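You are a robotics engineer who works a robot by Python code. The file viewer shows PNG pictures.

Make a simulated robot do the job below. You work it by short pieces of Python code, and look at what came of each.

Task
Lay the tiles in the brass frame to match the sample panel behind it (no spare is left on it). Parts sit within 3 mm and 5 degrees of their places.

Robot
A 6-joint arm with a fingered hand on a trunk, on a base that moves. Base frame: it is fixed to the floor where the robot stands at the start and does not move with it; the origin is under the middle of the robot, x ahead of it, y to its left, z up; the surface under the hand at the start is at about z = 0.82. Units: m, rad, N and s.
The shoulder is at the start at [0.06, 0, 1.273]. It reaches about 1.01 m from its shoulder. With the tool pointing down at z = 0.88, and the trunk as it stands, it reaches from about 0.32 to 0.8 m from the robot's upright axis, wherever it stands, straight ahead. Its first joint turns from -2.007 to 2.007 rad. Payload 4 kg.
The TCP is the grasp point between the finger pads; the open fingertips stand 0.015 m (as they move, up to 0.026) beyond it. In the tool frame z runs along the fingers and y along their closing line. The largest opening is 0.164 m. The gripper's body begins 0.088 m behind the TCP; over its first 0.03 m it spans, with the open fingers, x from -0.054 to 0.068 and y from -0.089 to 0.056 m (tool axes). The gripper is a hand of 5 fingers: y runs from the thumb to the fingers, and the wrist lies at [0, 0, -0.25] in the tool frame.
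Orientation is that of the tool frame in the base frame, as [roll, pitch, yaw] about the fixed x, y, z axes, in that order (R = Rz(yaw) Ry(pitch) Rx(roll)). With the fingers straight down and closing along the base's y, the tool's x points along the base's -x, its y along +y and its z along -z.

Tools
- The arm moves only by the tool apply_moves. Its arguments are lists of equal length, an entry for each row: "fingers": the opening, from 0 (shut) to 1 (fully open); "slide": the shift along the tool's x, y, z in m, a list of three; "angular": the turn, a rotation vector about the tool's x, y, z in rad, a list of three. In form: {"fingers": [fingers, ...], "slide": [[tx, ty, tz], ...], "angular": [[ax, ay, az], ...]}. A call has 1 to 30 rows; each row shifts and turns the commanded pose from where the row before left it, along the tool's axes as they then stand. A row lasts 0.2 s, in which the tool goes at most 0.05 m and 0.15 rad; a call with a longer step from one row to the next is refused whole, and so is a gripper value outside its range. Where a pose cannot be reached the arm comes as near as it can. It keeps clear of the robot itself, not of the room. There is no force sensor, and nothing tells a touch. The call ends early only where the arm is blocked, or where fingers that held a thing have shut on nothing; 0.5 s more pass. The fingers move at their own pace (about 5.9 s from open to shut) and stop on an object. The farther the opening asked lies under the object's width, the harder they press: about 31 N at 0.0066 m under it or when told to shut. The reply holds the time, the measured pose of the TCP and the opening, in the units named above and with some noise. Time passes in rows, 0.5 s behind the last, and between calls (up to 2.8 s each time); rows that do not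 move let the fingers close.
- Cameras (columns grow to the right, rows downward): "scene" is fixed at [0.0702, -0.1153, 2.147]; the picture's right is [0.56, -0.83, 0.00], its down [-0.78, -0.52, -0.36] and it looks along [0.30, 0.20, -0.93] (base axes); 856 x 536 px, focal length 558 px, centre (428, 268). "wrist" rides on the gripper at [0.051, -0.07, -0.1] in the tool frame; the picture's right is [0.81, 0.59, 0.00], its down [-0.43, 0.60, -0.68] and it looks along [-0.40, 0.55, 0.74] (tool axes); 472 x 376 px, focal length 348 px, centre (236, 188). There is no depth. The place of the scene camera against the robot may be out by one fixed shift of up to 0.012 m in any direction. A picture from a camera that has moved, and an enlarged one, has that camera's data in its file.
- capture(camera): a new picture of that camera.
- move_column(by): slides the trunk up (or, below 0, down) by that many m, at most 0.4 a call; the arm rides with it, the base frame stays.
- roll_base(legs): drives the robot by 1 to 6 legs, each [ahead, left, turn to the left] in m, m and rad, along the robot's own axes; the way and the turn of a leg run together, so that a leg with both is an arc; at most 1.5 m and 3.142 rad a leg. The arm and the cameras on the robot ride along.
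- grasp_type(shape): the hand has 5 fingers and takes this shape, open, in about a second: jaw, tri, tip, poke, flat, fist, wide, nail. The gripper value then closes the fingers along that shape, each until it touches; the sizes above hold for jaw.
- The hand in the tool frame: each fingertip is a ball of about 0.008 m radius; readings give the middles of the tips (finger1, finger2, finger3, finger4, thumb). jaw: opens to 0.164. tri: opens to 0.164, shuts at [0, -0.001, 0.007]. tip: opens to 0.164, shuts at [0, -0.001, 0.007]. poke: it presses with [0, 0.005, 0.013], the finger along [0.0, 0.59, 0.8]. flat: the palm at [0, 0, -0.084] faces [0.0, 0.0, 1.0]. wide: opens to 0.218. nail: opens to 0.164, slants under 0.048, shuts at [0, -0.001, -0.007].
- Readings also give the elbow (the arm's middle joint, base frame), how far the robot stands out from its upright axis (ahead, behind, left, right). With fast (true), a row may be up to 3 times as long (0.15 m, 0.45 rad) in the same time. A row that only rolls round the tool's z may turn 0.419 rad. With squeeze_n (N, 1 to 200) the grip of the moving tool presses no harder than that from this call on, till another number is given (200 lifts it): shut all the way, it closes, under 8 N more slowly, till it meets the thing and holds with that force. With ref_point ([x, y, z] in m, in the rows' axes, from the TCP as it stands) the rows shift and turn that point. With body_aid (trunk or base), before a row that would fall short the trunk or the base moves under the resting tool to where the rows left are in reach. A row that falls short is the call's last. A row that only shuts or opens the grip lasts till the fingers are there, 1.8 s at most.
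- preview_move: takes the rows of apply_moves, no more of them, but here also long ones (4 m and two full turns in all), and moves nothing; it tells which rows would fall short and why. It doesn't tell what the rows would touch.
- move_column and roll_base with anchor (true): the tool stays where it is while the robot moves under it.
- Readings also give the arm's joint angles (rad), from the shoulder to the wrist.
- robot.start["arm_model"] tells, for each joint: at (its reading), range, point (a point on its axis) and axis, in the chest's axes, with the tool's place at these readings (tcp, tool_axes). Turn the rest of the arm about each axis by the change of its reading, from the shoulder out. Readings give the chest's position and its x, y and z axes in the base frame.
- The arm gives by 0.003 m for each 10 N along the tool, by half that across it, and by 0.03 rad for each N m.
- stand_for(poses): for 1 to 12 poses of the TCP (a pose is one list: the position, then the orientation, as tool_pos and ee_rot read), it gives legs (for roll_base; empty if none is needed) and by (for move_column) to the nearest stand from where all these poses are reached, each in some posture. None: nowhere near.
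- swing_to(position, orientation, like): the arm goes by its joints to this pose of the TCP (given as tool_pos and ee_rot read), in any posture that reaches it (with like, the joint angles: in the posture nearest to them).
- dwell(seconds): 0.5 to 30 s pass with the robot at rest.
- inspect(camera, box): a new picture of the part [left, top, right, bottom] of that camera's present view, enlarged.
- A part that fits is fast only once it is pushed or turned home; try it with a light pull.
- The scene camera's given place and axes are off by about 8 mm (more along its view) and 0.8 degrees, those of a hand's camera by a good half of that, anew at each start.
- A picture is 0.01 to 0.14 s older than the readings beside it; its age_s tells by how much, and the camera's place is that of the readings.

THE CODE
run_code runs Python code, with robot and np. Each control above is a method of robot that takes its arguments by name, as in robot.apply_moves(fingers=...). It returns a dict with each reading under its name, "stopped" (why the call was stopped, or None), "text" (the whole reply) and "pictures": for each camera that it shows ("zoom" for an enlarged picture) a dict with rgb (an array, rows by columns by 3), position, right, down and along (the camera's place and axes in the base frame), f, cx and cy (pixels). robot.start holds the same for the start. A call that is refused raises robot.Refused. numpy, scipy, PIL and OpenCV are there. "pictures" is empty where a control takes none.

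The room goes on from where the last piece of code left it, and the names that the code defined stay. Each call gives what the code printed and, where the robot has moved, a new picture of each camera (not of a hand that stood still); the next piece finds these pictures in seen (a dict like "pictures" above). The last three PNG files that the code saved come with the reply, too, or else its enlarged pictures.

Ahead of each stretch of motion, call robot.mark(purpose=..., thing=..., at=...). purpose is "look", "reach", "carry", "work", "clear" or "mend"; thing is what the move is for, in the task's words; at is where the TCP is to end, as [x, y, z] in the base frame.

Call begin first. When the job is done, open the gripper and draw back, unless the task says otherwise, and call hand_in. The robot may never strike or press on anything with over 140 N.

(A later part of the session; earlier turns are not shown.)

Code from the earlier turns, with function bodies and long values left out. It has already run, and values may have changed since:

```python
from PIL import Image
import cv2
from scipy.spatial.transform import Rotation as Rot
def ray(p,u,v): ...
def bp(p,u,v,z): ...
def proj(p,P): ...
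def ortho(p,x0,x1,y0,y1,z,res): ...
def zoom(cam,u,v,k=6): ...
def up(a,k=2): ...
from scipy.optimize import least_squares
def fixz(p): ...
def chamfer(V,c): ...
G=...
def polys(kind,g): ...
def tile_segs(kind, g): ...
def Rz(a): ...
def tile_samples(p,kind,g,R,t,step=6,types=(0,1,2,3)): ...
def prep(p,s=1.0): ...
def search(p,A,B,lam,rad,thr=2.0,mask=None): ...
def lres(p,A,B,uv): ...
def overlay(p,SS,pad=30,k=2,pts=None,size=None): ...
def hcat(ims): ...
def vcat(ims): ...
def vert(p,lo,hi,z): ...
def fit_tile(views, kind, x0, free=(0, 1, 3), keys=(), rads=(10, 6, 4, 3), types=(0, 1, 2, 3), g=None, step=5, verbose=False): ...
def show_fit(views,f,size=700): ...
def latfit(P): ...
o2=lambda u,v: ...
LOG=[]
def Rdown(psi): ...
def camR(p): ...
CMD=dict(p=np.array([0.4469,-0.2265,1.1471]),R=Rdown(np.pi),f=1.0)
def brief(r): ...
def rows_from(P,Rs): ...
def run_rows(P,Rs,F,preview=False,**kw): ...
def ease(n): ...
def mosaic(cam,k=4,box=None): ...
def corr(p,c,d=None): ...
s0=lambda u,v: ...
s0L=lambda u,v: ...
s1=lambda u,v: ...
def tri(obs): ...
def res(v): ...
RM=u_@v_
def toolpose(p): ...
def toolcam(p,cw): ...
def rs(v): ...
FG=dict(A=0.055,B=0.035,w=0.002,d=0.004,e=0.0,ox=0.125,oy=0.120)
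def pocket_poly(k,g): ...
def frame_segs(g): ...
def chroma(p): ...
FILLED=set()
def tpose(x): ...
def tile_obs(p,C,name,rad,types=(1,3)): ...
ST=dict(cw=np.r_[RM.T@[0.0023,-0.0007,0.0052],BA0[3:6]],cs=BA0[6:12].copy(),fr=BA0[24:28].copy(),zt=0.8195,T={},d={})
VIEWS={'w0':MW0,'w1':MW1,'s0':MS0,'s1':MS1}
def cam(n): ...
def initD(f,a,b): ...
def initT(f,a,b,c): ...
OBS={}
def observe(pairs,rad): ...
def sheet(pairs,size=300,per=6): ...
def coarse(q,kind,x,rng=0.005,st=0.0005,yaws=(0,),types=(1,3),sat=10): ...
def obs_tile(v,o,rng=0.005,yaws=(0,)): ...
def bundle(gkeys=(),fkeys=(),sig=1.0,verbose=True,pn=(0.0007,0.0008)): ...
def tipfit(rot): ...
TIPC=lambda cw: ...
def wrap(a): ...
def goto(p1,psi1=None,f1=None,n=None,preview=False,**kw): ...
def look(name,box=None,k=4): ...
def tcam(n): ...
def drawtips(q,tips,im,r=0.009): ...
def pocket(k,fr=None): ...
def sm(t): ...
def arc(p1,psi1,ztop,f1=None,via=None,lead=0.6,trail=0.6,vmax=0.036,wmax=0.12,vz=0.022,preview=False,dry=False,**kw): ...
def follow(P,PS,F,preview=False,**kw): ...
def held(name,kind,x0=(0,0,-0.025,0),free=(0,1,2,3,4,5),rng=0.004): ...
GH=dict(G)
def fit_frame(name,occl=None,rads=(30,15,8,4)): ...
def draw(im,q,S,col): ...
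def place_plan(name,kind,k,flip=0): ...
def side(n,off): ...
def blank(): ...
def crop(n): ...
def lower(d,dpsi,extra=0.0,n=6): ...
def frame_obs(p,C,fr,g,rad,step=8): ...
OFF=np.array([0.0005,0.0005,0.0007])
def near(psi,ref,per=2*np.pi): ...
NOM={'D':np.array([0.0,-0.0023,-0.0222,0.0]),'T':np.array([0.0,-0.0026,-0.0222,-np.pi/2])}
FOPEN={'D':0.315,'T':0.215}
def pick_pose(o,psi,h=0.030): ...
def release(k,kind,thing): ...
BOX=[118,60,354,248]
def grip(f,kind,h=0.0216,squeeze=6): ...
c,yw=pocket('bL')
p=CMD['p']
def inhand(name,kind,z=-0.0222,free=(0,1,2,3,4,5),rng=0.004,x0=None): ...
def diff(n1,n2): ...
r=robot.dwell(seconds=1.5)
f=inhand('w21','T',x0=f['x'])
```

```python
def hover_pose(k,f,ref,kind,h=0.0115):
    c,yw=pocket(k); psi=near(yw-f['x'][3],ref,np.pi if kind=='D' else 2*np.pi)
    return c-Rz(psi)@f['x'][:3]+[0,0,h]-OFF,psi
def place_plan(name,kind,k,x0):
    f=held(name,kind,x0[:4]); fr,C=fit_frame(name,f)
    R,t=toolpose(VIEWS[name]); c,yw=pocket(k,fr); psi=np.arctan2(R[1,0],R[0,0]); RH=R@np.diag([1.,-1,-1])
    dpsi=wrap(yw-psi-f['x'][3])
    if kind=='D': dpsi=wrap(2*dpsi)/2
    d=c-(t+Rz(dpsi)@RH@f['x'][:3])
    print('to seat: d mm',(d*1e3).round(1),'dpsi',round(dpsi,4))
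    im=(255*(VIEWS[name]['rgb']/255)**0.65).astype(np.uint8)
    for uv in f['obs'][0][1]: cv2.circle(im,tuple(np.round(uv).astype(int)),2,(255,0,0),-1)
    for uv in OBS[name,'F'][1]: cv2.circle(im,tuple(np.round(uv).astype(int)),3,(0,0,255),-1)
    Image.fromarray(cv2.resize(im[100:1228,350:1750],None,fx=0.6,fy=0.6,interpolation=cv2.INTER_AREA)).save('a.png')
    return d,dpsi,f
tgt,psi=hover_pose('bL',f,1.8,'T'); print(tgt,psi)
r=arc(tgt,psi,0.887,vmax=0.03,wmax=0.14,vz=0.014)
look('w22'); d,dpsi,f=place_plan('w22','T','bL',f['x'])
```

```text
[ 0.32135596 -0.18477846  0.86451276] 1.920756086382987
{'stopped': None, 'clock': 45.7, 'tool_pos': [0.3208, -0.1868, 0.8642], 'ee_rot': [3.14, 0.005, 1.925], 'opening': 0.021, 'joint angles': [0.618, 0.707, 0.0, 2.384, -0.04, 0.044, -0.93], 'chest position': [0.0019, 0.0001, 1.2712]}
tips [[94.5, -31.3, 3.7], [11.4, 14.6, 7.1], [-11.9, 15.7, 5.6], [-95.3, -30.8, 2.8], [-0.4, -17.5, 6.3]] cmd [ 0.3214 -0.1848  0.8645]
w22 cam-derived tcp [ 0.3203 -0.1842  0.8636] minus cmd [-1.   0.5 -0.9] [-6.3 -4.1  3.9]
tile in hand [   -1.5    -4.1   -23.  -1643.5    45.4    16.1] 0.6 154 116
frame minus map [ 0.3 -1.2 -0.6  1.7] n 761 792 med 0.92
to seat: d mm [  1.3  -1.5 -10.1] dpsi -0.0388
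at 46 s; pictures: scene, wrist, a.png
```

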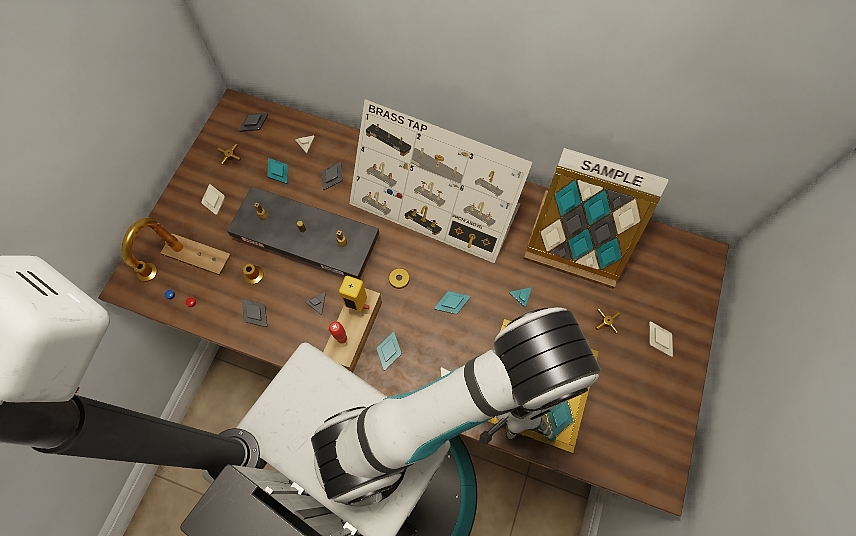

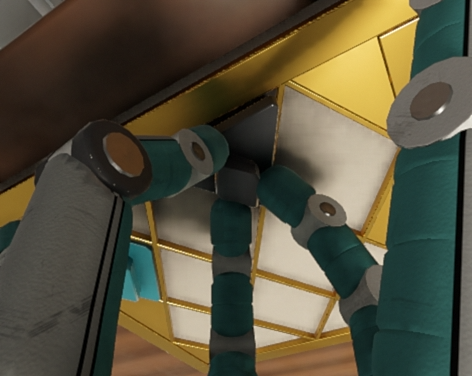

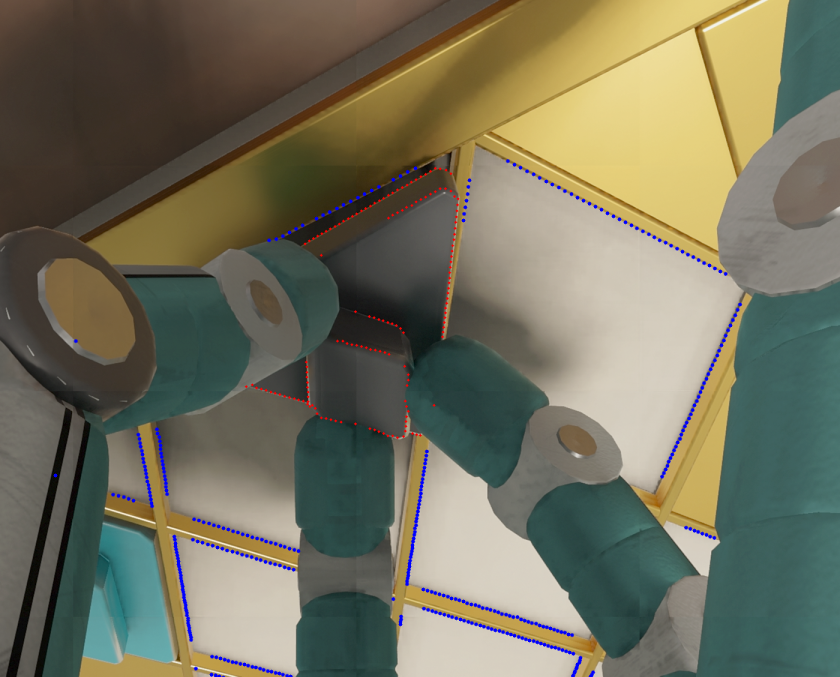

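```python
print(LOG[-1][1]['text'].split('elbow')[1])
GF=dict(GH); GF.update(rb=0.0012,rk=0.0015)
def fine_segs(kind,g,cm):
    P,K,h=polys(kind,g); h=g['h']; S=[];vis=[];body=[]
    for b,(Q,z0,z1,r) in enumerate(((P,0,g['t'],g['rb']),(K,g['t'],h,g['rk']))):
        A=Q; B=np.roll(Q,-1,0); d=B-A; n=np.stack([d[:,1],-d[:,0]],1)/np.linalg.norm(d,axis=1)[:,None]
        u=((cm[:2]-A)*n).sum(1); w=cm[2]-z1; L=np.hypot(u,w); fac=u>0; o=np.ones((len(Q),1))
        S.append(np.stack([np.hstack([A,o*z0]),np.hstack([B,o*z0])],1)); vis.append(fac)
        ins=np.where(fac,0,r*(1-w/L))[:,None]; zz=np.where(fac,z1-r,z1-r-r*u/L)[:,None]
        S.append(np.stack([np.hstack([A-n*ins,zz]),np.hstack([B-n*ins,zz])],1)); vis.append(~fac|(u/L>0.2))
        S.append(np.stack([np.hstack([A,o*z0]),np.hstack([A,o*(z1-r)])],1)); vis.append(fac|np.roll(fac,1))
        body+=[b]*3*len(Q)
    return np.concatenate(S),np.concatenate(vis),np.array(body)
def pose6(x): return Rot.from_rotvec([x[4],x[5],0]).as_matrix()@Rz(x[3]),x[:3]
def fine_world(q,kind,g,x):
    R,t=pose6(x); S,vis,body=fine_segs(kind,g,R.T@(q['position']-t)); return S@R.T+t,vis,body
def fine_obs(q,kind,g,x,rad):
    if '_g' not in q: q['_g']=cv2.GaussianBlur((255*(q['rgb']/np.float32(255))**0.55).astype(np.float32),(0,0),1.0)
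    S,vis,body=fine_world(q,kind,g,x); hull=cv2.convexHull(proj(q,S[body==1].reshape(-1,3)).astype(np.float32)); idx=[];lam=[]
    for i in np.where(vis)[0]:
        uv=proj(q,S[i]); L=np.linalg.norm(uv[1]-uv[0])
        if L<10: continue
        for l in np.arange(5,L-4.9,4)/L:
            c=proj(q,S[i,0]*(1-l)+S[i,1]*l)
            if body[i]==0 and cv2.pointPolygonTest(hull,(float(c[0]),float(c[1])),True)>-5: continue
            idx.append(i);lam.append(l)
    idx=np.array(idx); qq=dict(q); qq['_f']=q['_g']; uv,ok,st=search(qq,S[idx,0],S[idx,1],np.array(lam),rad,thr=2.5)
    return idx[ok],uv[ok]
def fine_fit(q,kind,x0,free=(0,1,2,3,4,5),rads=(6,4,3,3),g=None):
    g=GF if g is None else g; x=np.array(x0,float); free=list(free)
    for rad in rads:
        i,uv=fine_obs(q,kind,g,x,rad)
        def res(v):
            xx=x.copy(); xx[free]=v; S=fine_world(q,kind,g,xx)[0]; return lres(q,S[i,0],S[i,1],uv)
        r=least_squares(res,x[free],loss='cauchy',f_scale=max(1,rad/3),x_scale=1e-3); x[free]=r.x
    return dict(x=x,q=q,S=fine_world(q,kind,g,x)[0],obs=[(i,uv)],med=np.median(abs(r.fun)),n=len(i),sc=np.exp(-(r.fun/1.5)**2).sum())
def flat_tilt(n):
    R,t=toolpose(VIEWS[n]); z=(R@np.diag([1.,-1,-1])).T@[0,0,1.]; return np.array([-z[1],z[0]])
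def calib(items,kind,keys,its=(6,4,3,3)):
    X=[f['x'].copy() for n,f,fl in items]
    for (n,f,fl),x in zip(items,X):
        if fl: x[4:]=flat_tilt(n)
    for rad in its:
        O=[fine_obs(f['q'],kind,GF,x,rad) for (n,f,fl),x in zip(items,X)]
        def res(v):
            g=dict(GF); g.update(zip(keys,v)); out=[]
            for (n,f,fl),x,(i,uv) in zip(items,v[len(keys):].reshape(-1,6),O):
                S=fine_world(f['q'],kind,g,x)[0]; e=lres(f['q'],S[i,0],S[i,1],uv); out.append(np.sign(e)*np.sqrt(np.log1p((e/1.5)**2))*0.5)
                if fl: out+=[(x[4:]-flat_tilt(n))/0.003,[(toolpose(VIEWS[n])[1][2]+x[2]-ST['zt'])/0.0005]]
            return np.concatenate(out)
        r=least_squares(res,np.r_[[GF[k] for k in keys],np.ravel(X)],x_scale=1e-3,max_nfev=20); GF.update(zip(keys,r.x)); X=r.x[len(keys):].reshape(-1,6)
    print({k:round(float(GF[k])*1e3,2) for k in keys}); print((X*1e3).round(1)); return X
bundle((),('A','B','w','d','e','ox','oy'),verbose=False); print((ST['cw']*1e3).round(2),(RM@ST['cw'][:3]*1e3).round(2),ST['fr'],ST['zt'],FG)
itD=[(n,held(n,'D',(0.001,-0.001,z,0),free=(0,1,2,3)),True) for n,z in(('w2',-0.046),('w3',-0.0226),('w6',-0.0254),('w10',-0.0263),('w14',-0.0222))]
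XD=calib(itD,'D',('a','b','c','t','ka','kb','kc','h','rb','rk'))
itT=[('w18',held('w18','T',(0,-0.003,-0.03,-np.pi/2),free=(0,1,2,3)),True)]+[(n,held(n,'T',(-0.001,-0.004,-0.0226,-1.66)),False) for n in('w19','w20','w21','w22')]
XT=calib(itT,'T',('ta','tb','tw','tka','tkb','tkc'))
def gam(q): q=dict(q); q['rgb']=(255*(q['rgb']/255)**0.55).astype(np.uint8); return q
ims=[]
for it,X,k in((itD[3],XD[3],'D'),(itT[0],XT[0],'T'),(itT[4],XT[4],'T')):
    S,vis,_=fine_world(it[1]['q'],k,GF,X); ims.append(overlay(gam(it[1]['q']),S[vis],k=1.0 if k=='D' else 1.1,pad=15))
Image.fromarray(hcat(ims)).save('a.png')
```

```text
: [0.2717, -0.1483, 1.5186]
joints allow a turn about the tool's z of: [4.189, -2.269]
trunk travel left (down, up): [-0.801, 0.189]
robot x, y, heading: [-0.0033, 0.0011, 0.0]
stands out: [0.384, 0.308, 0.308, 0.308]
chest position: [0.0019, 0.0001, 1.2712]
chest axes: [[1.0, 0.0, -0.001], [0.0, 1.0, 0.0001], [0.001, -0.0001, 1.0]]
[ 0.85 -5.24  0.1   1.44  5.33  6.35] [ 2.92 -2.57  3.62] [ 0.41880157 -0.19836718  0.83571541  0.24142956] 0.819120806720226 {'A': np.float64(0.05506183283031837), 'B': np.float64(0.03502499711802168), 'w': np.float64(0.0025684327409620884), 'd': np.float64(0.004624690290609943), 'e': np.float64(0.001135490286971314), 'ox': np.float64(0.12473102735963285), 'oy': np.float64(0.11977238751000491)}
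tile in hand [  0.3   1.8 -45.2  -3.8   0.    0. ] 0.39 484 398
tile in hand [  2.   -0.5 -22.5  -2.2   0.    0. ] 0.63 510 410
tile in hand [  2.5   0.1 -25.3  -2.9   0.    0. ] 0.43 445 360
tile in hand [  0.1  -0.2 -26.3  -6.7   0.    0. ] 0.5 517 409
tile in hand [  2.7  -0.8 -21.9  -8.4   0.    0. ] 0.6 534 404
{'a': 51.0, 'b': 32.4, 'c': 2.83, 't': 7.14, 'ka': 30.8, 'kb': 19.34, 'kc': 2.55, 'h': 16.88, 'rb': 1.17, 'rk': 1.34}
[[  0.1   1.5 -45.9  -3.5   1.6  -2.4]
 [  1.8  -0.9 -23.2  -3.2   0.5  -1. ]
 [  2.3  -0.3 -26.   -3.5   1.8  -2.3]
 [ -0.   -0.3 -26.8  -4.9   6.8  -4.5]
 [  2.5  -1.1 -22.5  -3.8  -5.2  -9.2]]
tile in hand [   -0.5    -3.1   -29.6 -1565.7     0.      0. ] 0.58 201 154
tile in hand [   -0.3    -3.6   -21.9 -1671.1    36.5   -22.8] 0.3 166 134
tile in hand [   -1.     -3.3   -22.2 -1663.8    62.9    19.4] 0.45 166 125
tile in hand [   -1.2    -3.1   -22.5 -1677.5    66.5    10.2] 0.78 168 125
tile in hand [   -1.     -3.5   -22.8 -1642.     54.6    13.5] 0.6 155 116
{'ta': 28.42, 'tb': 20.38, 'tw': 31.32, 'tka': 15.43, 'tkb': 10.49, 'tkc': 1.79}
[[   -0.9    -4.    -31.1 -1562.2    -5.2   -10.1]
 [   -0.7    -4.3   -23.3 -1664.     37.3   -34.5]
 [   -1.4    -4.1   -23.5 -1654.1    63.4     5.8]
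 [   -1.2    -3.8   -23.6 -1659.8    68.4    -5.1]
 [   -1.5    -4.4   -24.6 -1637.1    58.1     9.5]]
at 46 s; pictures: a.png
```

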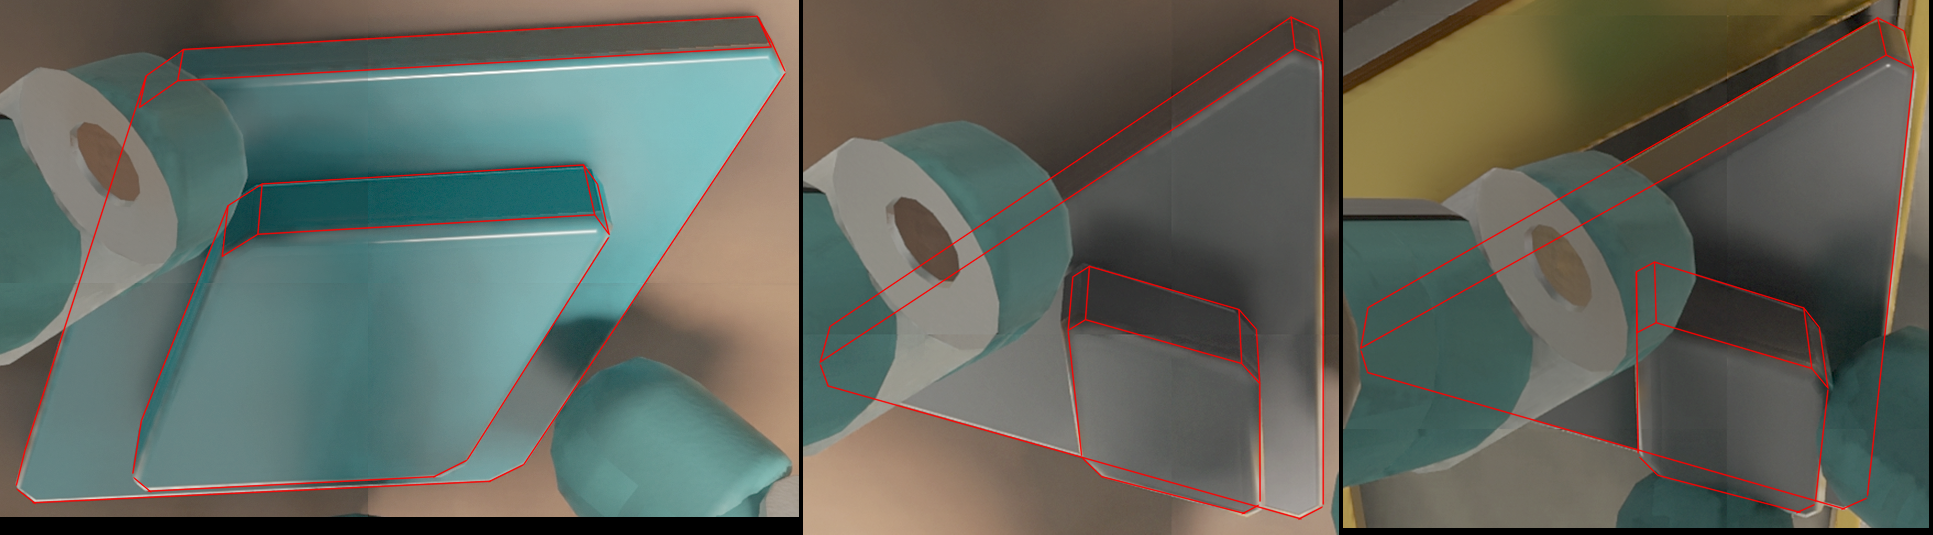

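```python
G.update(t=0.0067,h=0.0166,th=0.0163); GH.update(t=0.0066,h=0.0164,th=0.0164,ta=0.0285,tb=0.0204,tw=0.0312)
bundle(('a','b','ka','kb','ta','tb','tw','tka','tkb','h','th'),('A','B','w','d','e','ox','oy'),verbose=False); print(ST['fr'],ST['zt'])
for it in itD+itT: it[1]['q'].update({k:v for k,v in tcam(it[0]).items() if k in('position','right','down','along')})
XD=calib(itD,'D',('a','b','c','t','ka','kb','kc','h','rb','rk'))
GF.update(ta=0.0282,tb=0.0208,tw=0.0312,tka=0.0162,tkb=0.0103,tkc=0.0022)
for it,x in zip(itT,XT): it[1]['x']=x+[0,-0.0004,-0.0004,0,0,0]
XT=calib(itT,'T',('ta','tb','tw','tka','tkb','tkc'),its=(8,6,4,3,3))
ims=[]
for it,X,k in((itT[0],XT[0],'T'),(itT[3],XT[3],'T'),(itT[4],XT[4],'T')):
    S,vis,_=fine_world(it[1]['q'],k,GF,X); ims.append(overlay(gam(it[1]['q']),S[vis],k=1.1,pad=15))
Image.fromarray(hcat(ims)).save('a.png')
```

```text
[ 0.41879938 -0.1983967   0.83578075  0.24142346] 0.8184864750488186
{'a': 51.2, 'b': 32.49, 'c': 2.8, 't': 7.45, 'ka': 30.88, 'kb': 19.51, 'kc': 1.82, 'h': 16.88, 'rb': 1.45, 'rk': 1.14}
[[ -0.1   1.1 -46.6  -4.3   1.9  -1.7]
 [  1.5  -1.3 -23.8  -3.9   0.2  -1.1]
 [  2.   -0.6 -26.6  -4.5   1.7  -1.9]
 [ -0.3  -0.6 -27.4  -5.5   6.5  -4.8]
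 [  2.2  -1.5 -23.1  -4.3  -5.6 -10. ]]
{'ta': 28.49, 'tb': 20.39, 'tw': 31.4, 'tka': 15.83, 'tkb': 10.51, 'tkc': 1.79}
[[   -1.1    -4.3   -31.7 -1561.8    -5.6   -10.4]
 [   -0.8    -4.6   -23.8 -1662.7    38.2   -34.5]
 [   -1.4    -4.5   -24.4 -1645.2    64.5   -10. ]
 [   -1.3    -4.3   -24.5 -1649.2    68.5   -21.6]
 [   -1.7    -4.7   -25.1 -1637.8    61.9    10.9]]
at 46 s; pictures: a.png
```

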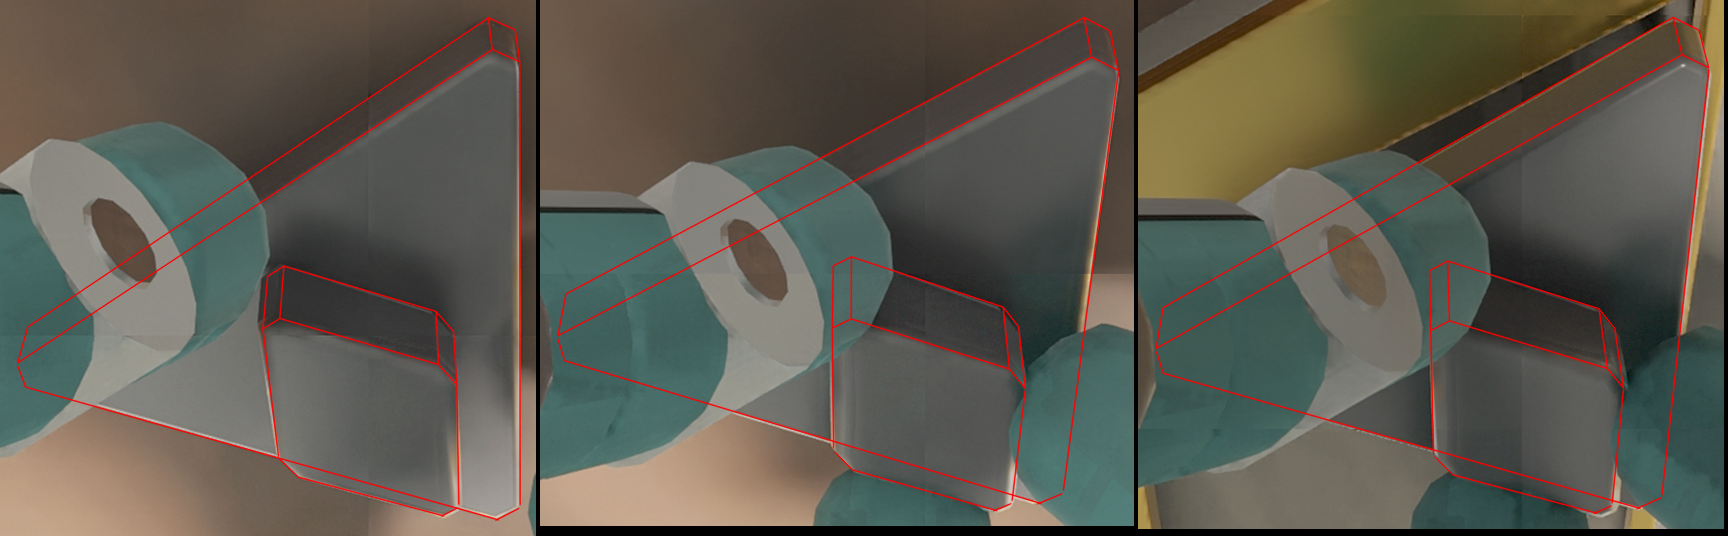

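```python
GF.update(a=0.0510,b=0.0324,c=0.0028,t=0.0071,ka=0.0307,kb=0.0194,kc=0.0024,h=0.0168,rb=0.0012,rk=0.0013,ta=0.0283,tb=0.02035,tw=0.0312,tka=0.0159,tkb=0.0104,tkc=0.0018); TOFF=0.0225
def measure(name,kind,x0,free=(0,1,2,3,4,5),rng=0.004):
    f=held(name,kind,x0[:4],free=free,rng=rng); x=f['x'].copy(); q=f['q']; best=None
    if len(free)==4: x[4:]=flat_tilt(name)
    los=x[:3]+[0,0,0.008]-q['position']; los/=np.linalg.norm(los)
    for s in(0,0.001,0.002):
        xx=x.copy(); xx[:3]+=s*los; xx[2]-=0.0004; g=fine_fit(q,kind,xx,free)
        if best is None or g['sc']>best['sc']: best=g
    print('fine',(best['x']*1e3).round(1),round(best['med'],2),best['n'],round(best['sc'])); return best
def inhand(name,kind,z=-0.023,free=(0,1,2,3,4,5),rng=0.004,x0=None):
    if x0 is None: x0=NOM[kind].copy(); x0[2]=z
    f=measure(name,kind,x0,free,rng)
    im=(255*(VIEWS[name]['rgb']/255)**0.6).astype(np.uint8)
    for s in proj(f['q'],f['S'][np.unique(f['obs'][0][0])]): cv2.line(im,tuple(np.round(s[0]).astype(int)),tuple(np.round(s[1]).astype(int)),(255,0,0),1,cv2.LINE_AA)
    Image.fromarray(cv2.resize(im[250:990,480:1420],None,fx=0.7,fy=0.7,interpolation=cv2.INTER_AREA)).save('a.png'); return f
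def place_plan(name,kind,k,x0):
    f=measure(name,kind,x0); fr,C=fit_frame(name,f)
    R,t=toolpose(VIEWS[name]); c,yw=pocket(k,fr); psi=np.arctan2(R[1,0],R[0,0]); RH=R@np.diag([1.,-1,-1])
    dpsi=wrap(yw-psi-f['x'][3])
    if kind=='D': dpsi=wrap(2*dpsi)/2
    d=c-(t+Rz(dpsi)@RH@f['x'][:3])
    print('to seat: d mm',(d*1e3).round(1),'dpsi',round(dpsi,4))
    im=(255*(VIEWS[name]['rgb']/255)**0.65).astype(np.uint8)
    for uv in f['obs'][0][1][::3]: cv2.circle(im,tuple(np.round(uv).astype(int)),2,(255,0,0),-1)
    for uv in OBS[name,'F'][1][::2]: cv2.circle(im,tuple(np.round(uv).astype(int)),3,(0,0,255),-1)
    Image.fromarray(cv2.resize(im[100:1228,350:1750],None,fx=0.6,fy=0.6,interpolation=cv2.INTER_AREA)).save('a.png')
    return d,dpsi,f
def lower(d,dpsi,extra=0.0,n=6,delay=0.1):
    p=CMD['p']; t=np.arange(1,n+1)/n; s=sm(t/0.4)
    assert np.linalg.norm(d[:2])<0.006 and abs(dpsi)<0.12 and -0.02<d[2]<0
    P=np.stack([p[0]+d[0]*s,p[1]+d[1]*s,p[2]+(d[2]-extra)*sm((t-delay)/(1-delay))],1)
    return follow(P,CMD['psi']+dpsi*s,[CMD['f']]*n)
d,dpsi,f=place_plan('w22','T','bL',f['x'])
r=lower(d,dpsi,n=7,delay=0.25); FILLED.add('bL')
look('w23'); d,dpsi,f=place_plan('w23','T','bL',f['x'])
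```

```text
tile in hand [   -1.4    -4.    -24.2 -1638.4    81.6    -3.6] 0.44 164 125
fine [   -1.3    -4.1   -24.  -1637.6    61.3     9.7] 0.52 339 259
frame minus map [ 0.1 -0.3 -0.5  0.8] n 741 786 med 0.69
to seat: d mm [ 0.8 -1.3 -9. ] dpsi -0.0447
{'stopped': None, 'clock': 47.3, 'tool_pos': [0.3226, -0.1868, 0.8559], 'ee_rot': [3.142, 0.003, 1.874], 'opening': 0.0207, 'joint angles': [0.62, 0.737, 0.0, 2.363, -0.066, 0.038, -0.855], 'chest position': [0.0019, 0.0001, 1.2712]}
tips [[94.5, -31.3, 3.7], [11.4, 14.6, 7.1], [-11.8, 14.4, 5.8], [-95.3, -30.8, 2.8], [-0.4, -17.5, 6.3]] cmd [ 0.3221 -0.1861  0.8555]
w23 cam-derived tcp [ 0.3229 -0.1866  0.8559] minus cmd [ 0.8 -0.5  0.4] [-3.5 -1.5 -5.2]
tile in hand [   -0.6    -3.4   -23.2 -1627.9    72.9    -9.5] 0.61 160 126
fine [   -0.5    -3.7   -23.1 -1625.7    47.8     1.1] 0.59 365 253
frame minus map [ 0.9 -0.7 -0.1 -2.1] n 755 875 med 0.79
to seat: d mm [-0.2  0.3 -1.8] dpsi -0.0058
at 47 s; pictures: scene, wrist, a.png
```

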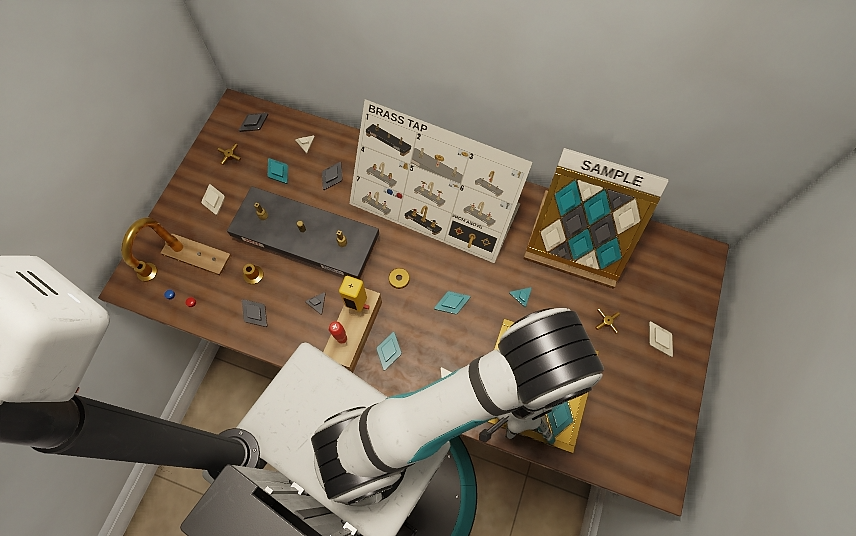

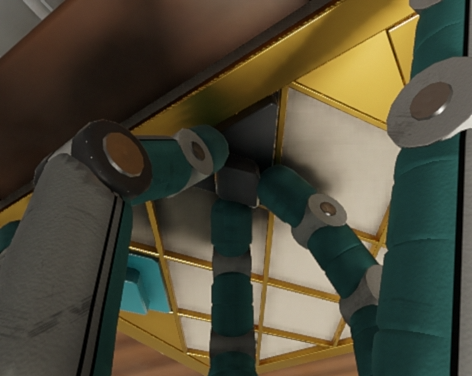

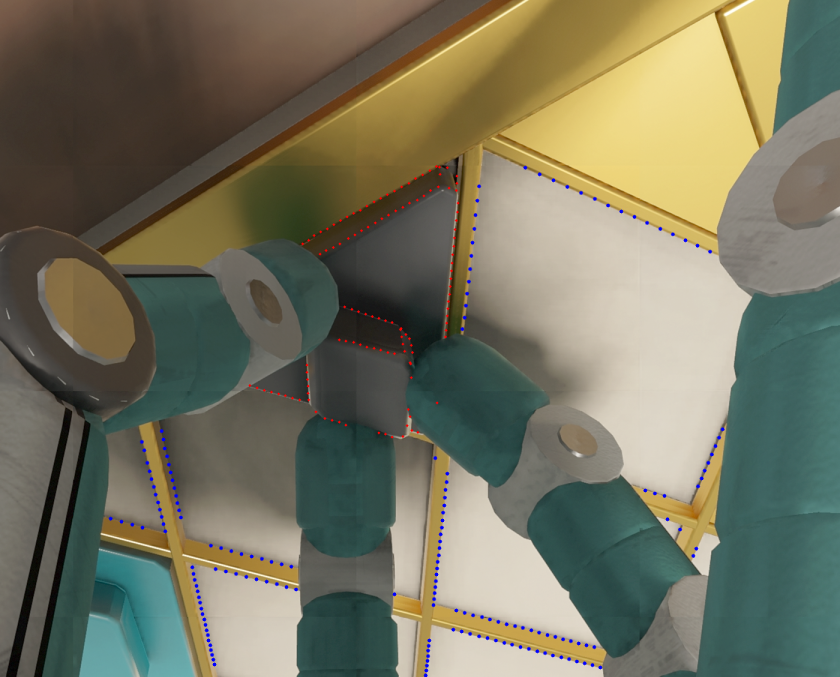

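```python
CS=cam('s0'); TY=0.2414
def tab(P): return (Rz(-TY)@np.asarray(P)).round(3)
print('table corners',[tab(bp(CS,*q,ST['zt'])) for q in(s0L(72,201),s0L(328,1305),s0(1439,1143),s0(1162,41))])
print('skirting floor L',[tab(bp(CS,*q,0)) for q in(s0L(885,1180),s0L(917,1325))],'R',[tab(bp(CS,*q,0)) for q in(s0(1126,1232),s0(1150,1325))])
for k,x in ST['T'].items(): print(k,x.round(4),tab([x[0],x[1],0])[:2])
print('frame',tab(ST['fr'][:3]))
psi=ST['T']['wD2'][2]
for h in(0.07,0.022): print(goto(pick_pose('wD2',psi,h),psi,preview=True,n=10)['text'])
blank()
```

```text
table corners [array([0.885, 0.802, 0.818]), array([0.19 , 0.803, 0.818]), array([ 0.189, -0.672,  0.818]), array([ 0.887, -0.673,  0.818])]
skirting floor L [array([0.267, 0.811, 0.   ]), array([0.122, 0.813, 0.   ])] R [array([ 0.266, -0.689,  0.   ]), array([ 0.172, -0.69 ,  0.   ])]
dD1 [ 0.6184  0.8465 -0.3013] [0.803 0.674]
dD2 [0.6026 0.5518 0.1412] [0.717 0.392]
dD3 [0.1809 0.4718 1.3654] [0.288 0.415]
tD1 [0.531  0.6854 1.2335] [0.679 0.539]
wD1 [0.3641 0.7722 0.9072] [0.538 0.663]
tD2 [ 0.4786  0.0777 -0.6483] [ 0.483 -0.039]
tD4 [0.2897 0.1388 0.3686] [0.314 0.066]
tD3 [ 0.5323 -0.4016 -0.395 ] [ 0.421 -0.517]
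wD2 [ 0.6848 -0.3986  1.0198] [ 0.57  -0.551]
wT1 [0.6446 0.683  1.8509] [0.789 0.509]
dT1 [0.2877 0.3628 2.0635] [0.366 0.284]
dT2 [ 0.4129 -0.4117  1.911 ] [ 0.302 -0.498]
tT [ 0.5895 -0.0613 -2.333 ] [ 0.558 -0.2  ]
wT2 [ 0.3151 -0.022  -0.877 ] [ 0.301 -0.097]
frame [ 0.359 -0.293  0.836]
every row is in reach
fingertips at the last pose, as now bent (base frame): [[0.706, -0.303, 0.886], [0.7, -0.398, 0.882], [0.69, -0.417, 0.883], [0.606, -0.465, 0.886], [0.668, -0.391, 0.883]]
every row is in reach
fingertips at the last pose, as now bent (base frame): [[0.706, -0.303, 0.838], [0.701, -0.398, 0.834], [0.69, -0.418, 0.835], [0.607, -0.465, 0.838], [0.668, -0.391, 0.835]]
at 47 s; pictures: scene, wrist, a.png
```

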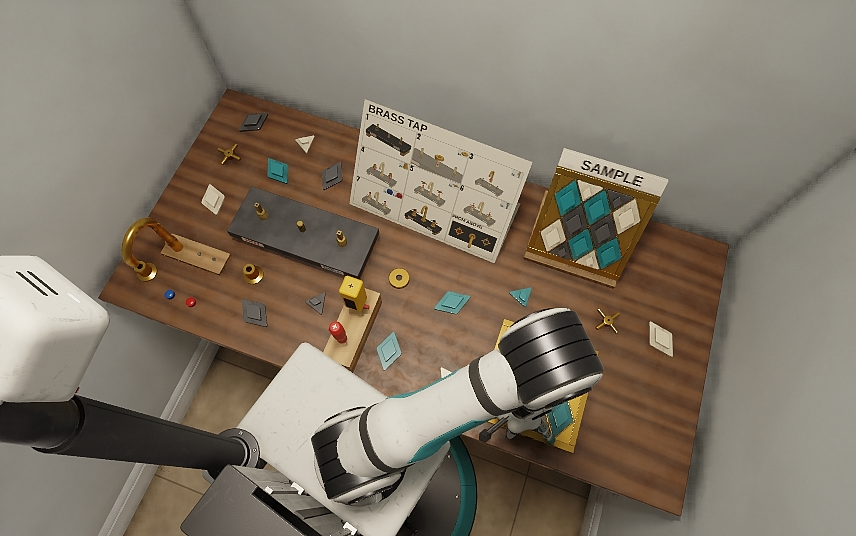

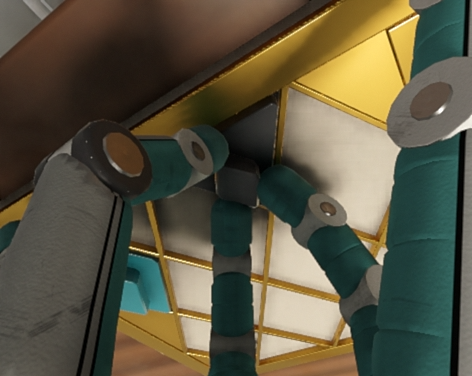

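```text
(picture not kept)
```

```python
FREL={'D':0.29,'T':0.17}
NOM['D'][:3]=[0.001,-0.001,-0.0228]; NOM['T'][:3]=[0.0,-0.003,-0.0228]; OFF=np.array([0.0002,0.0003,0.0004])
def release(k,kind,thing,dz=0.0):
    if dz: r=run_rows([CMD['p']+[0,0,dz]],[CMD['R']],[0])
    robot.mark(purpose='clear',thing=thing,at=(CMD['p']+[0,0,0.03]).tolist())
    r=run_rows([CMD['p']],[CMD['R']],[FREL[kind]]); brief(r); FILLED.add(k)
NV=[23]
def nlook(box=None):
    NV[0]+=1; n=f'w{NV[0]}'; look(n,box); return n
def reach(o,psi,thing,ztop=0.895,h=0.033,via=None,**kw):
    tgt=pick_pose(o,psi,h); robot.mark(purpose='reach',thing=thing,at=(tgt-[0,0,h-0.022]).tolist())
    kw=dict(dict(lead=0.7,trail=0.6,vmax=0.04,wmax=0.14),**kw)
    P,PS=arc(tgt,psi,ztop,via=via,dry=True,**kw)
    r=follow(P,PS,[CMD['f']]*3+[FOPEN[o[1]]]*(len(P)-3)); assert r['stopped'] is None
    return inhand(nlook(BOX),o[1],-h,(0,1,2,3))
release('bL','T','dark triangle tile',-0.0013)
f=reach('wD2',psi,'white diamond tile')
```

```text
{'stopped': None, 'clock': 49.0, 'tool_pos': [0.3221, -0.1878, 0.8527], 'ee_rot': [3.142, 0.005, 1.874], 'opening': 0.028, 'joint angles': [0.621, 0.742, 0.0, 2.363, -0.072, 0.033, -0.85], 'chest position': [0.0019, 0.0001, 1.2712]}
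tips [[94.5, -31.3, 3.7], [15.3, 18.8, 6.3], [-13.4, 17.1, 5.9], [-97.4, -30.7, 1.5], [-0.1, -21.7, 6.3]] cmd [ 0.3221 -0.1861  0.8542]
{'stopped': None, 'clock': 54.4, 'tool_pos': [0.6841, -0.402, 0.8523], 'ee_rot': [3.141, 0.004, 1.02], 'opening': 0.0519, 'joint angles': [0.572, 1.602, 0.0, 0.36, -0.003, 1.176, -0.021], 'chest position': [0.0024, -0.0012, 1.2717]}
tips [[112.8, -35.2, -10.5], [20.1, 26.8, 7.3], [-19.9, 27.1, 6.3], [-111.5, -36.2, -8.7], [0.0, -34.5, 5.5]] cmd [ 0.6832 -0.3992  0.8511]
w24 cam-derived tcp [ 0.6841 -0.4007  0.854 ] minus cmd [ 0.9 -1.5  2.9] [-3.7  1.5  1.8]
tile in hand [  2.   -0.3 -34.5  -2.5   0.    0. ] 0.59 534 386
fine [  2.1  -0.3 -34.2   0.2   0.7  -4. ] 0.55 1001 780
at 54 s; pictures: scene, wrist, a.png
```

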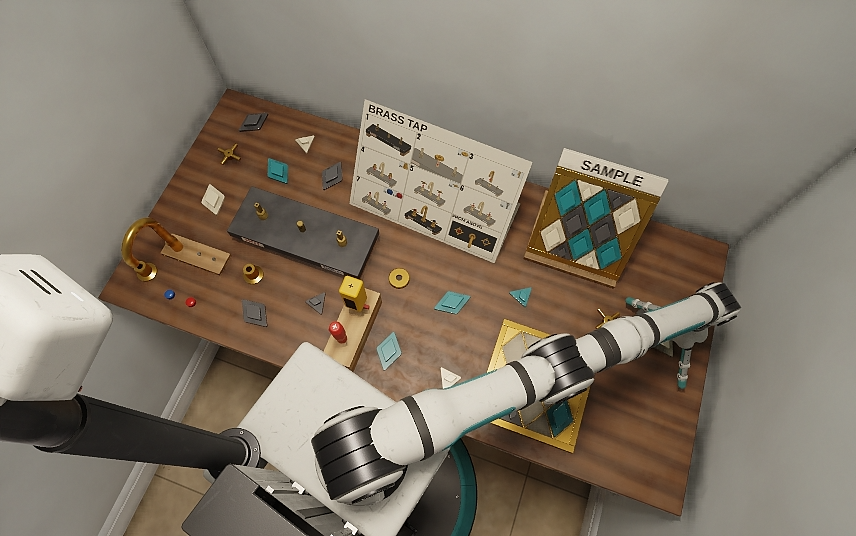

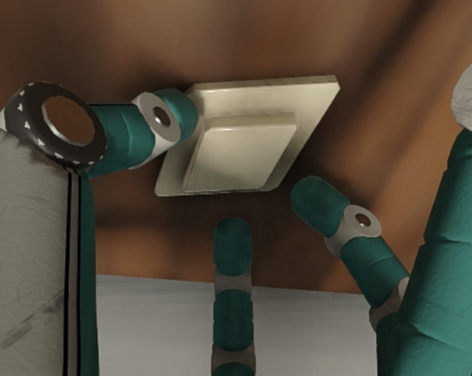

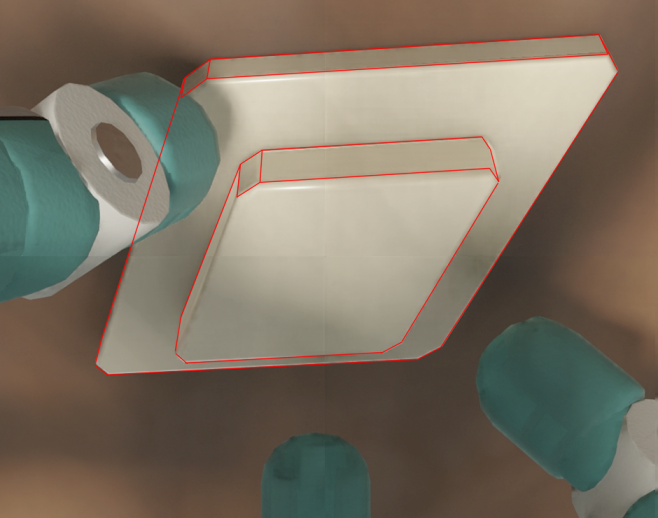

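```python
def grip_check(f,kind,h=0.0212):
    r=grip(f,kind,h); f=inhand(nlook(BOX),kind); x=f['x']
    if kind=='D': assert 0.037<r['opening']<0.0455 and x[2]>-0.0238 and np.hypot(*x[4:])<0.04,'grip doubtful'
    return f
def carry(k,f,kind,ref,thing,ztop=0.89,via=None,**kw):
    tgt,psi=hover_pose(k,f,ref,kind,0.013); robot.mark(purpose='carry',thing=thing,at=(tgt-[0,0,0.013]).tolist())
    kw=dict(dict(lead=0.65,trail=0.7,vmax=0.034,wmax=0.13,vz=0.015),**kw)
    r=arc(tgt,psi,ztop,via=via,**kw); assert r['stopped'] is None
    return place_plan(nlook(),kind,k,f['x'])
f=grip_check(f,'D')
d,dpsi,f=carry('r1R',f,'D',0.24,'white diamond tile')
```

```text
{'stopped': None, 'clock': 56.9, 'tool_pos': [0.6841, -0.4009, 0.8415], 'ee_rot': [3.14, 0.004, 1.022], 'opening': 0.0419, 'joint angles': [0.571, 1.656, 0.0, 0.286, -0.002, 1.196, -0.021], 'chest position': [0.0023, -0.0011, 1.2717]}
tips [[105.4, -33.1, -3.7], [18.2, 23.6, 6.3], [-17.2, 23.4, 7.2], [-103.9, -34.3, -3.6], [0.2, -28.9, 6.7]] cmd [ 0.6831 -0.398   0.8381]
w25 cam-derived tcp [ 0.6827 -0.3997  0.8419] minus cmd [-0.4 -1.7  3.8] [-2.9 -1.2  2.3]
tile in hand [  0.8  -1.1 -22.5   5.2   9.8 -11.6] 0.5 498 374
fine [  0.9  -1.2 -22.5   2.9   5.3  -9. ] 0.51 899 683
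{'stopped': None, 'clock': 61.3, 'tool_pos': [0.4877, -0.2556, 0.8657], 'ee_rot': [3.138, -0.001, 0.241], 'opening': 0.0415, 'joint angles': [0.538, 0.871, 0.0, 1.85, -0.003, 0.415, 0.796], 'chest position': [0.0017, -0.0005, 1.2722]}
tips [[90.7, -29.2, 5.7], [18.2, 23.6, 6.3], [-17.2, 23.4, 7.2], [-99.8, -31.4, 0.0], [0.2, -28.9, 6.7]] cmd [ 0.4876 -0.2526  0.8662]
w26 cam-derived tcp [ 0.486  -0.2542  0.8669] minus cmd [-1.7 -1.6  0.6] [-4.4  0.  -0.9]
tile in hand [  0.9  -1.1 -22.9  -0.5   0.4  -2.6] 0.53 512 366
fine [  1.   -1.  -22.5   3.5   1.   -9.2] 0.4 894 705
frame minus map [-1.2 -2.2  0.2 -3.1] n 401 427 med 0.65
to seat: d mm [  0.5  -0.7 -12.9] dpsi -0.0028
at 61 s; pictures: scene, wrist, a.png
```

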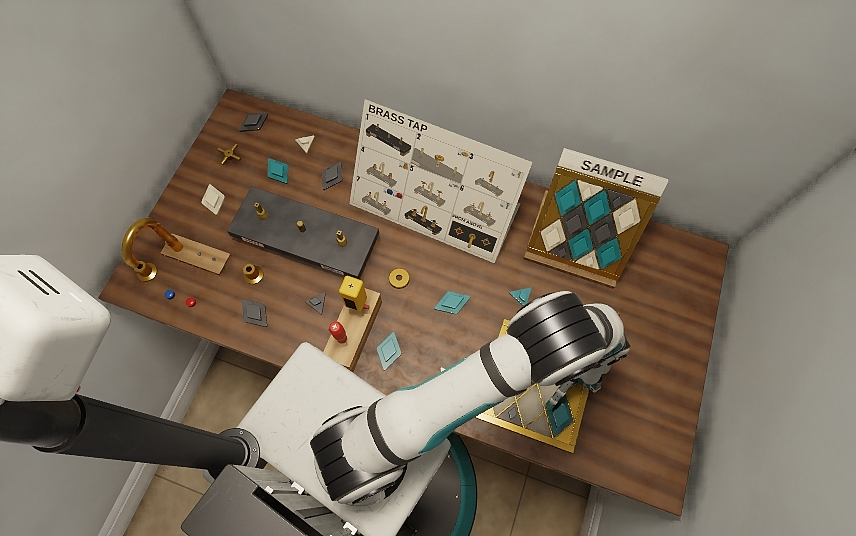

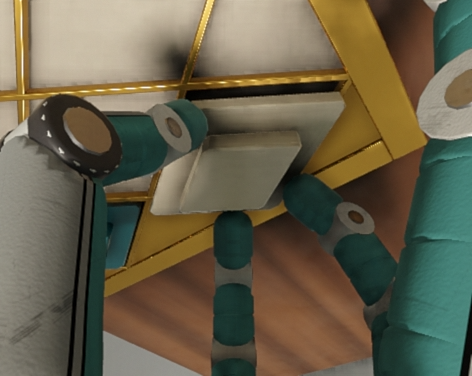

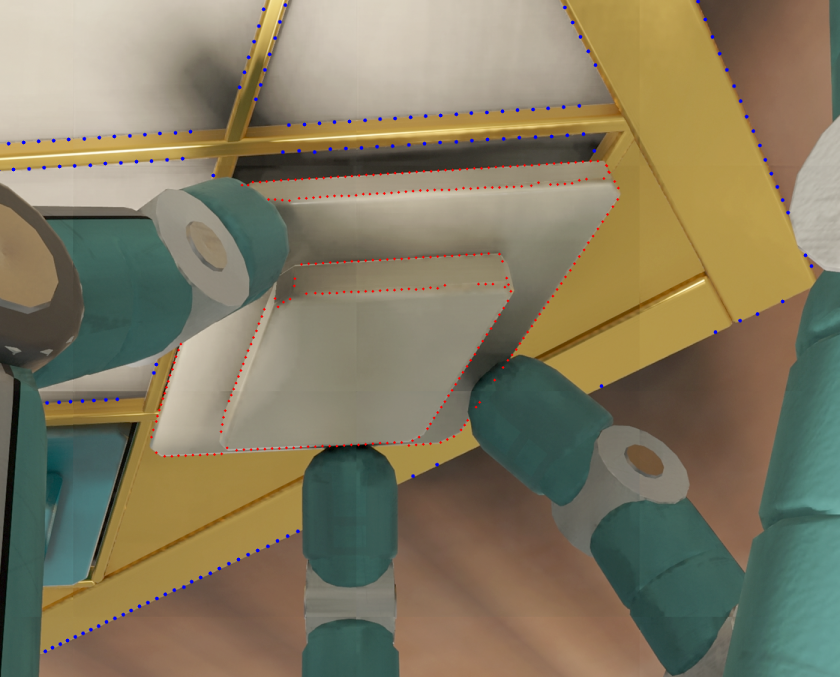

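```python
def seat(k,kind,d,dpsi,f,extra=0.0):
    r=lower(d,dpsi,extra); FILLED.add(k)
    d,dpsi,f=place_plan(nlook(),kind,k,f['x']); import shutil; shutil.copy('a.png','b.png')
    assert np.linalg.norm(d[:2])<0.002 and abs(d[2])<0.0022 and abs(dpsi)<0.04,'not seated?'
    return d,dpsi,f
d,dpsi,f=seat('r1R','D',d,dpsi,f)
release('r1R','D','white diamond tile')
f=reach('tD2',ST['T']['tD2'][2],'teal diamond tile')
```

```text
{'stopped': None, 'clock': 62.8, 'tool_pos': [0.488, -0.2547, 0.8546], 'ee_rot': [3.138, -0.001, 0.241], 'opening': 0.0414, 'joint angles': [0.534, 0.902, 0.0, 1.836, -0.005, 0.398, 0.801], 'chest position': [0.0016, -0.0007, 1.2722]}
tips [[90.7, -29.2, 5.7], [17.9, 24.7, 6.8], [-17.1, 23.6, 7.5], [-99.8, -31.4, 0.0], [0.2, -28.9, 6.7]] cmd [ 0.4881 -0.2533  0.8533]
w27 cam-derived tcp [ 0.4879 -0.2509  0.8551] minus cmd [-0.2  2.4  1.9] [-4.1  0.4  5.3]
tile in hand [  1.   -1.3 -22.6   1.2  -0.1  -6. ] 0.64 515 376
fine [  0.9  -1.4 -22.5   2.1   3.3 -11.1] 0.54 880 658
frame minus map [-0.3  0.4  0.9  0.5] n 305 334 med 0.58
to seat: d mm [-0.4 -0.7 -0.6] dpsi -0.0012
{'stopped': None, 'clock': 63.9, 'tool_pos': [0.4888, -0.2534, 0.8525], 'ee_rot': [3.138, -0.001, 0.241], 'opening': 0.0494, 'joint angles': [0.534, 0.904, 0.0, 1.836, -0.003, 0.398, 0.801], 'chest position': [0.0017, -0.0004, 1.2722]}
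tips [[110.6, -34.8, -8.1], [19.6, 26.4, 5.5], [-19.3, 25.6, 6.5], [-113.3, -37.2, -10.5], [0.0, -32.8, 6.4]] cmd [ 0.4881 -0.2533  0.8533]
{'stopped': None, 'clock': 68.7, 'tool_pos': [0.4794, 0.0787, 0.8516], 'ee_rot': [-3.14, -0.005, -0.645], 'opening': 0.0515, 'joint angles': [-0.183, 0.826, 0.0, 2.065, -0.01, 0.246, 2.409], 'chest position': [0.0016, 0.0013, 1.2732]}
tips [[111.4, -36.1, -11.6], [19.7, 25.8, 5.8], [-19.7, 27.0, 6.6], [-112.3, -35.8, -9.4], [0.1, -33.8, 6.4]] cmd [0.4782 0.0788 0.8511]
w28 cam-derived tcp [0.4798 0.0795 0.8522] minus cmd [1.5 0.7 1.2] [ 0.4 -3.   3.6]
tile in hand [  0.2  -3.6 -32.5  -2.7   0.    0. ] 0.43 517 373
fine [  0.2  -3.7 -32.3  -4.7  -2.1   2.2] 0.49 974 779
at 69 s; pictures: scene, wrist, b.png, a.png
```

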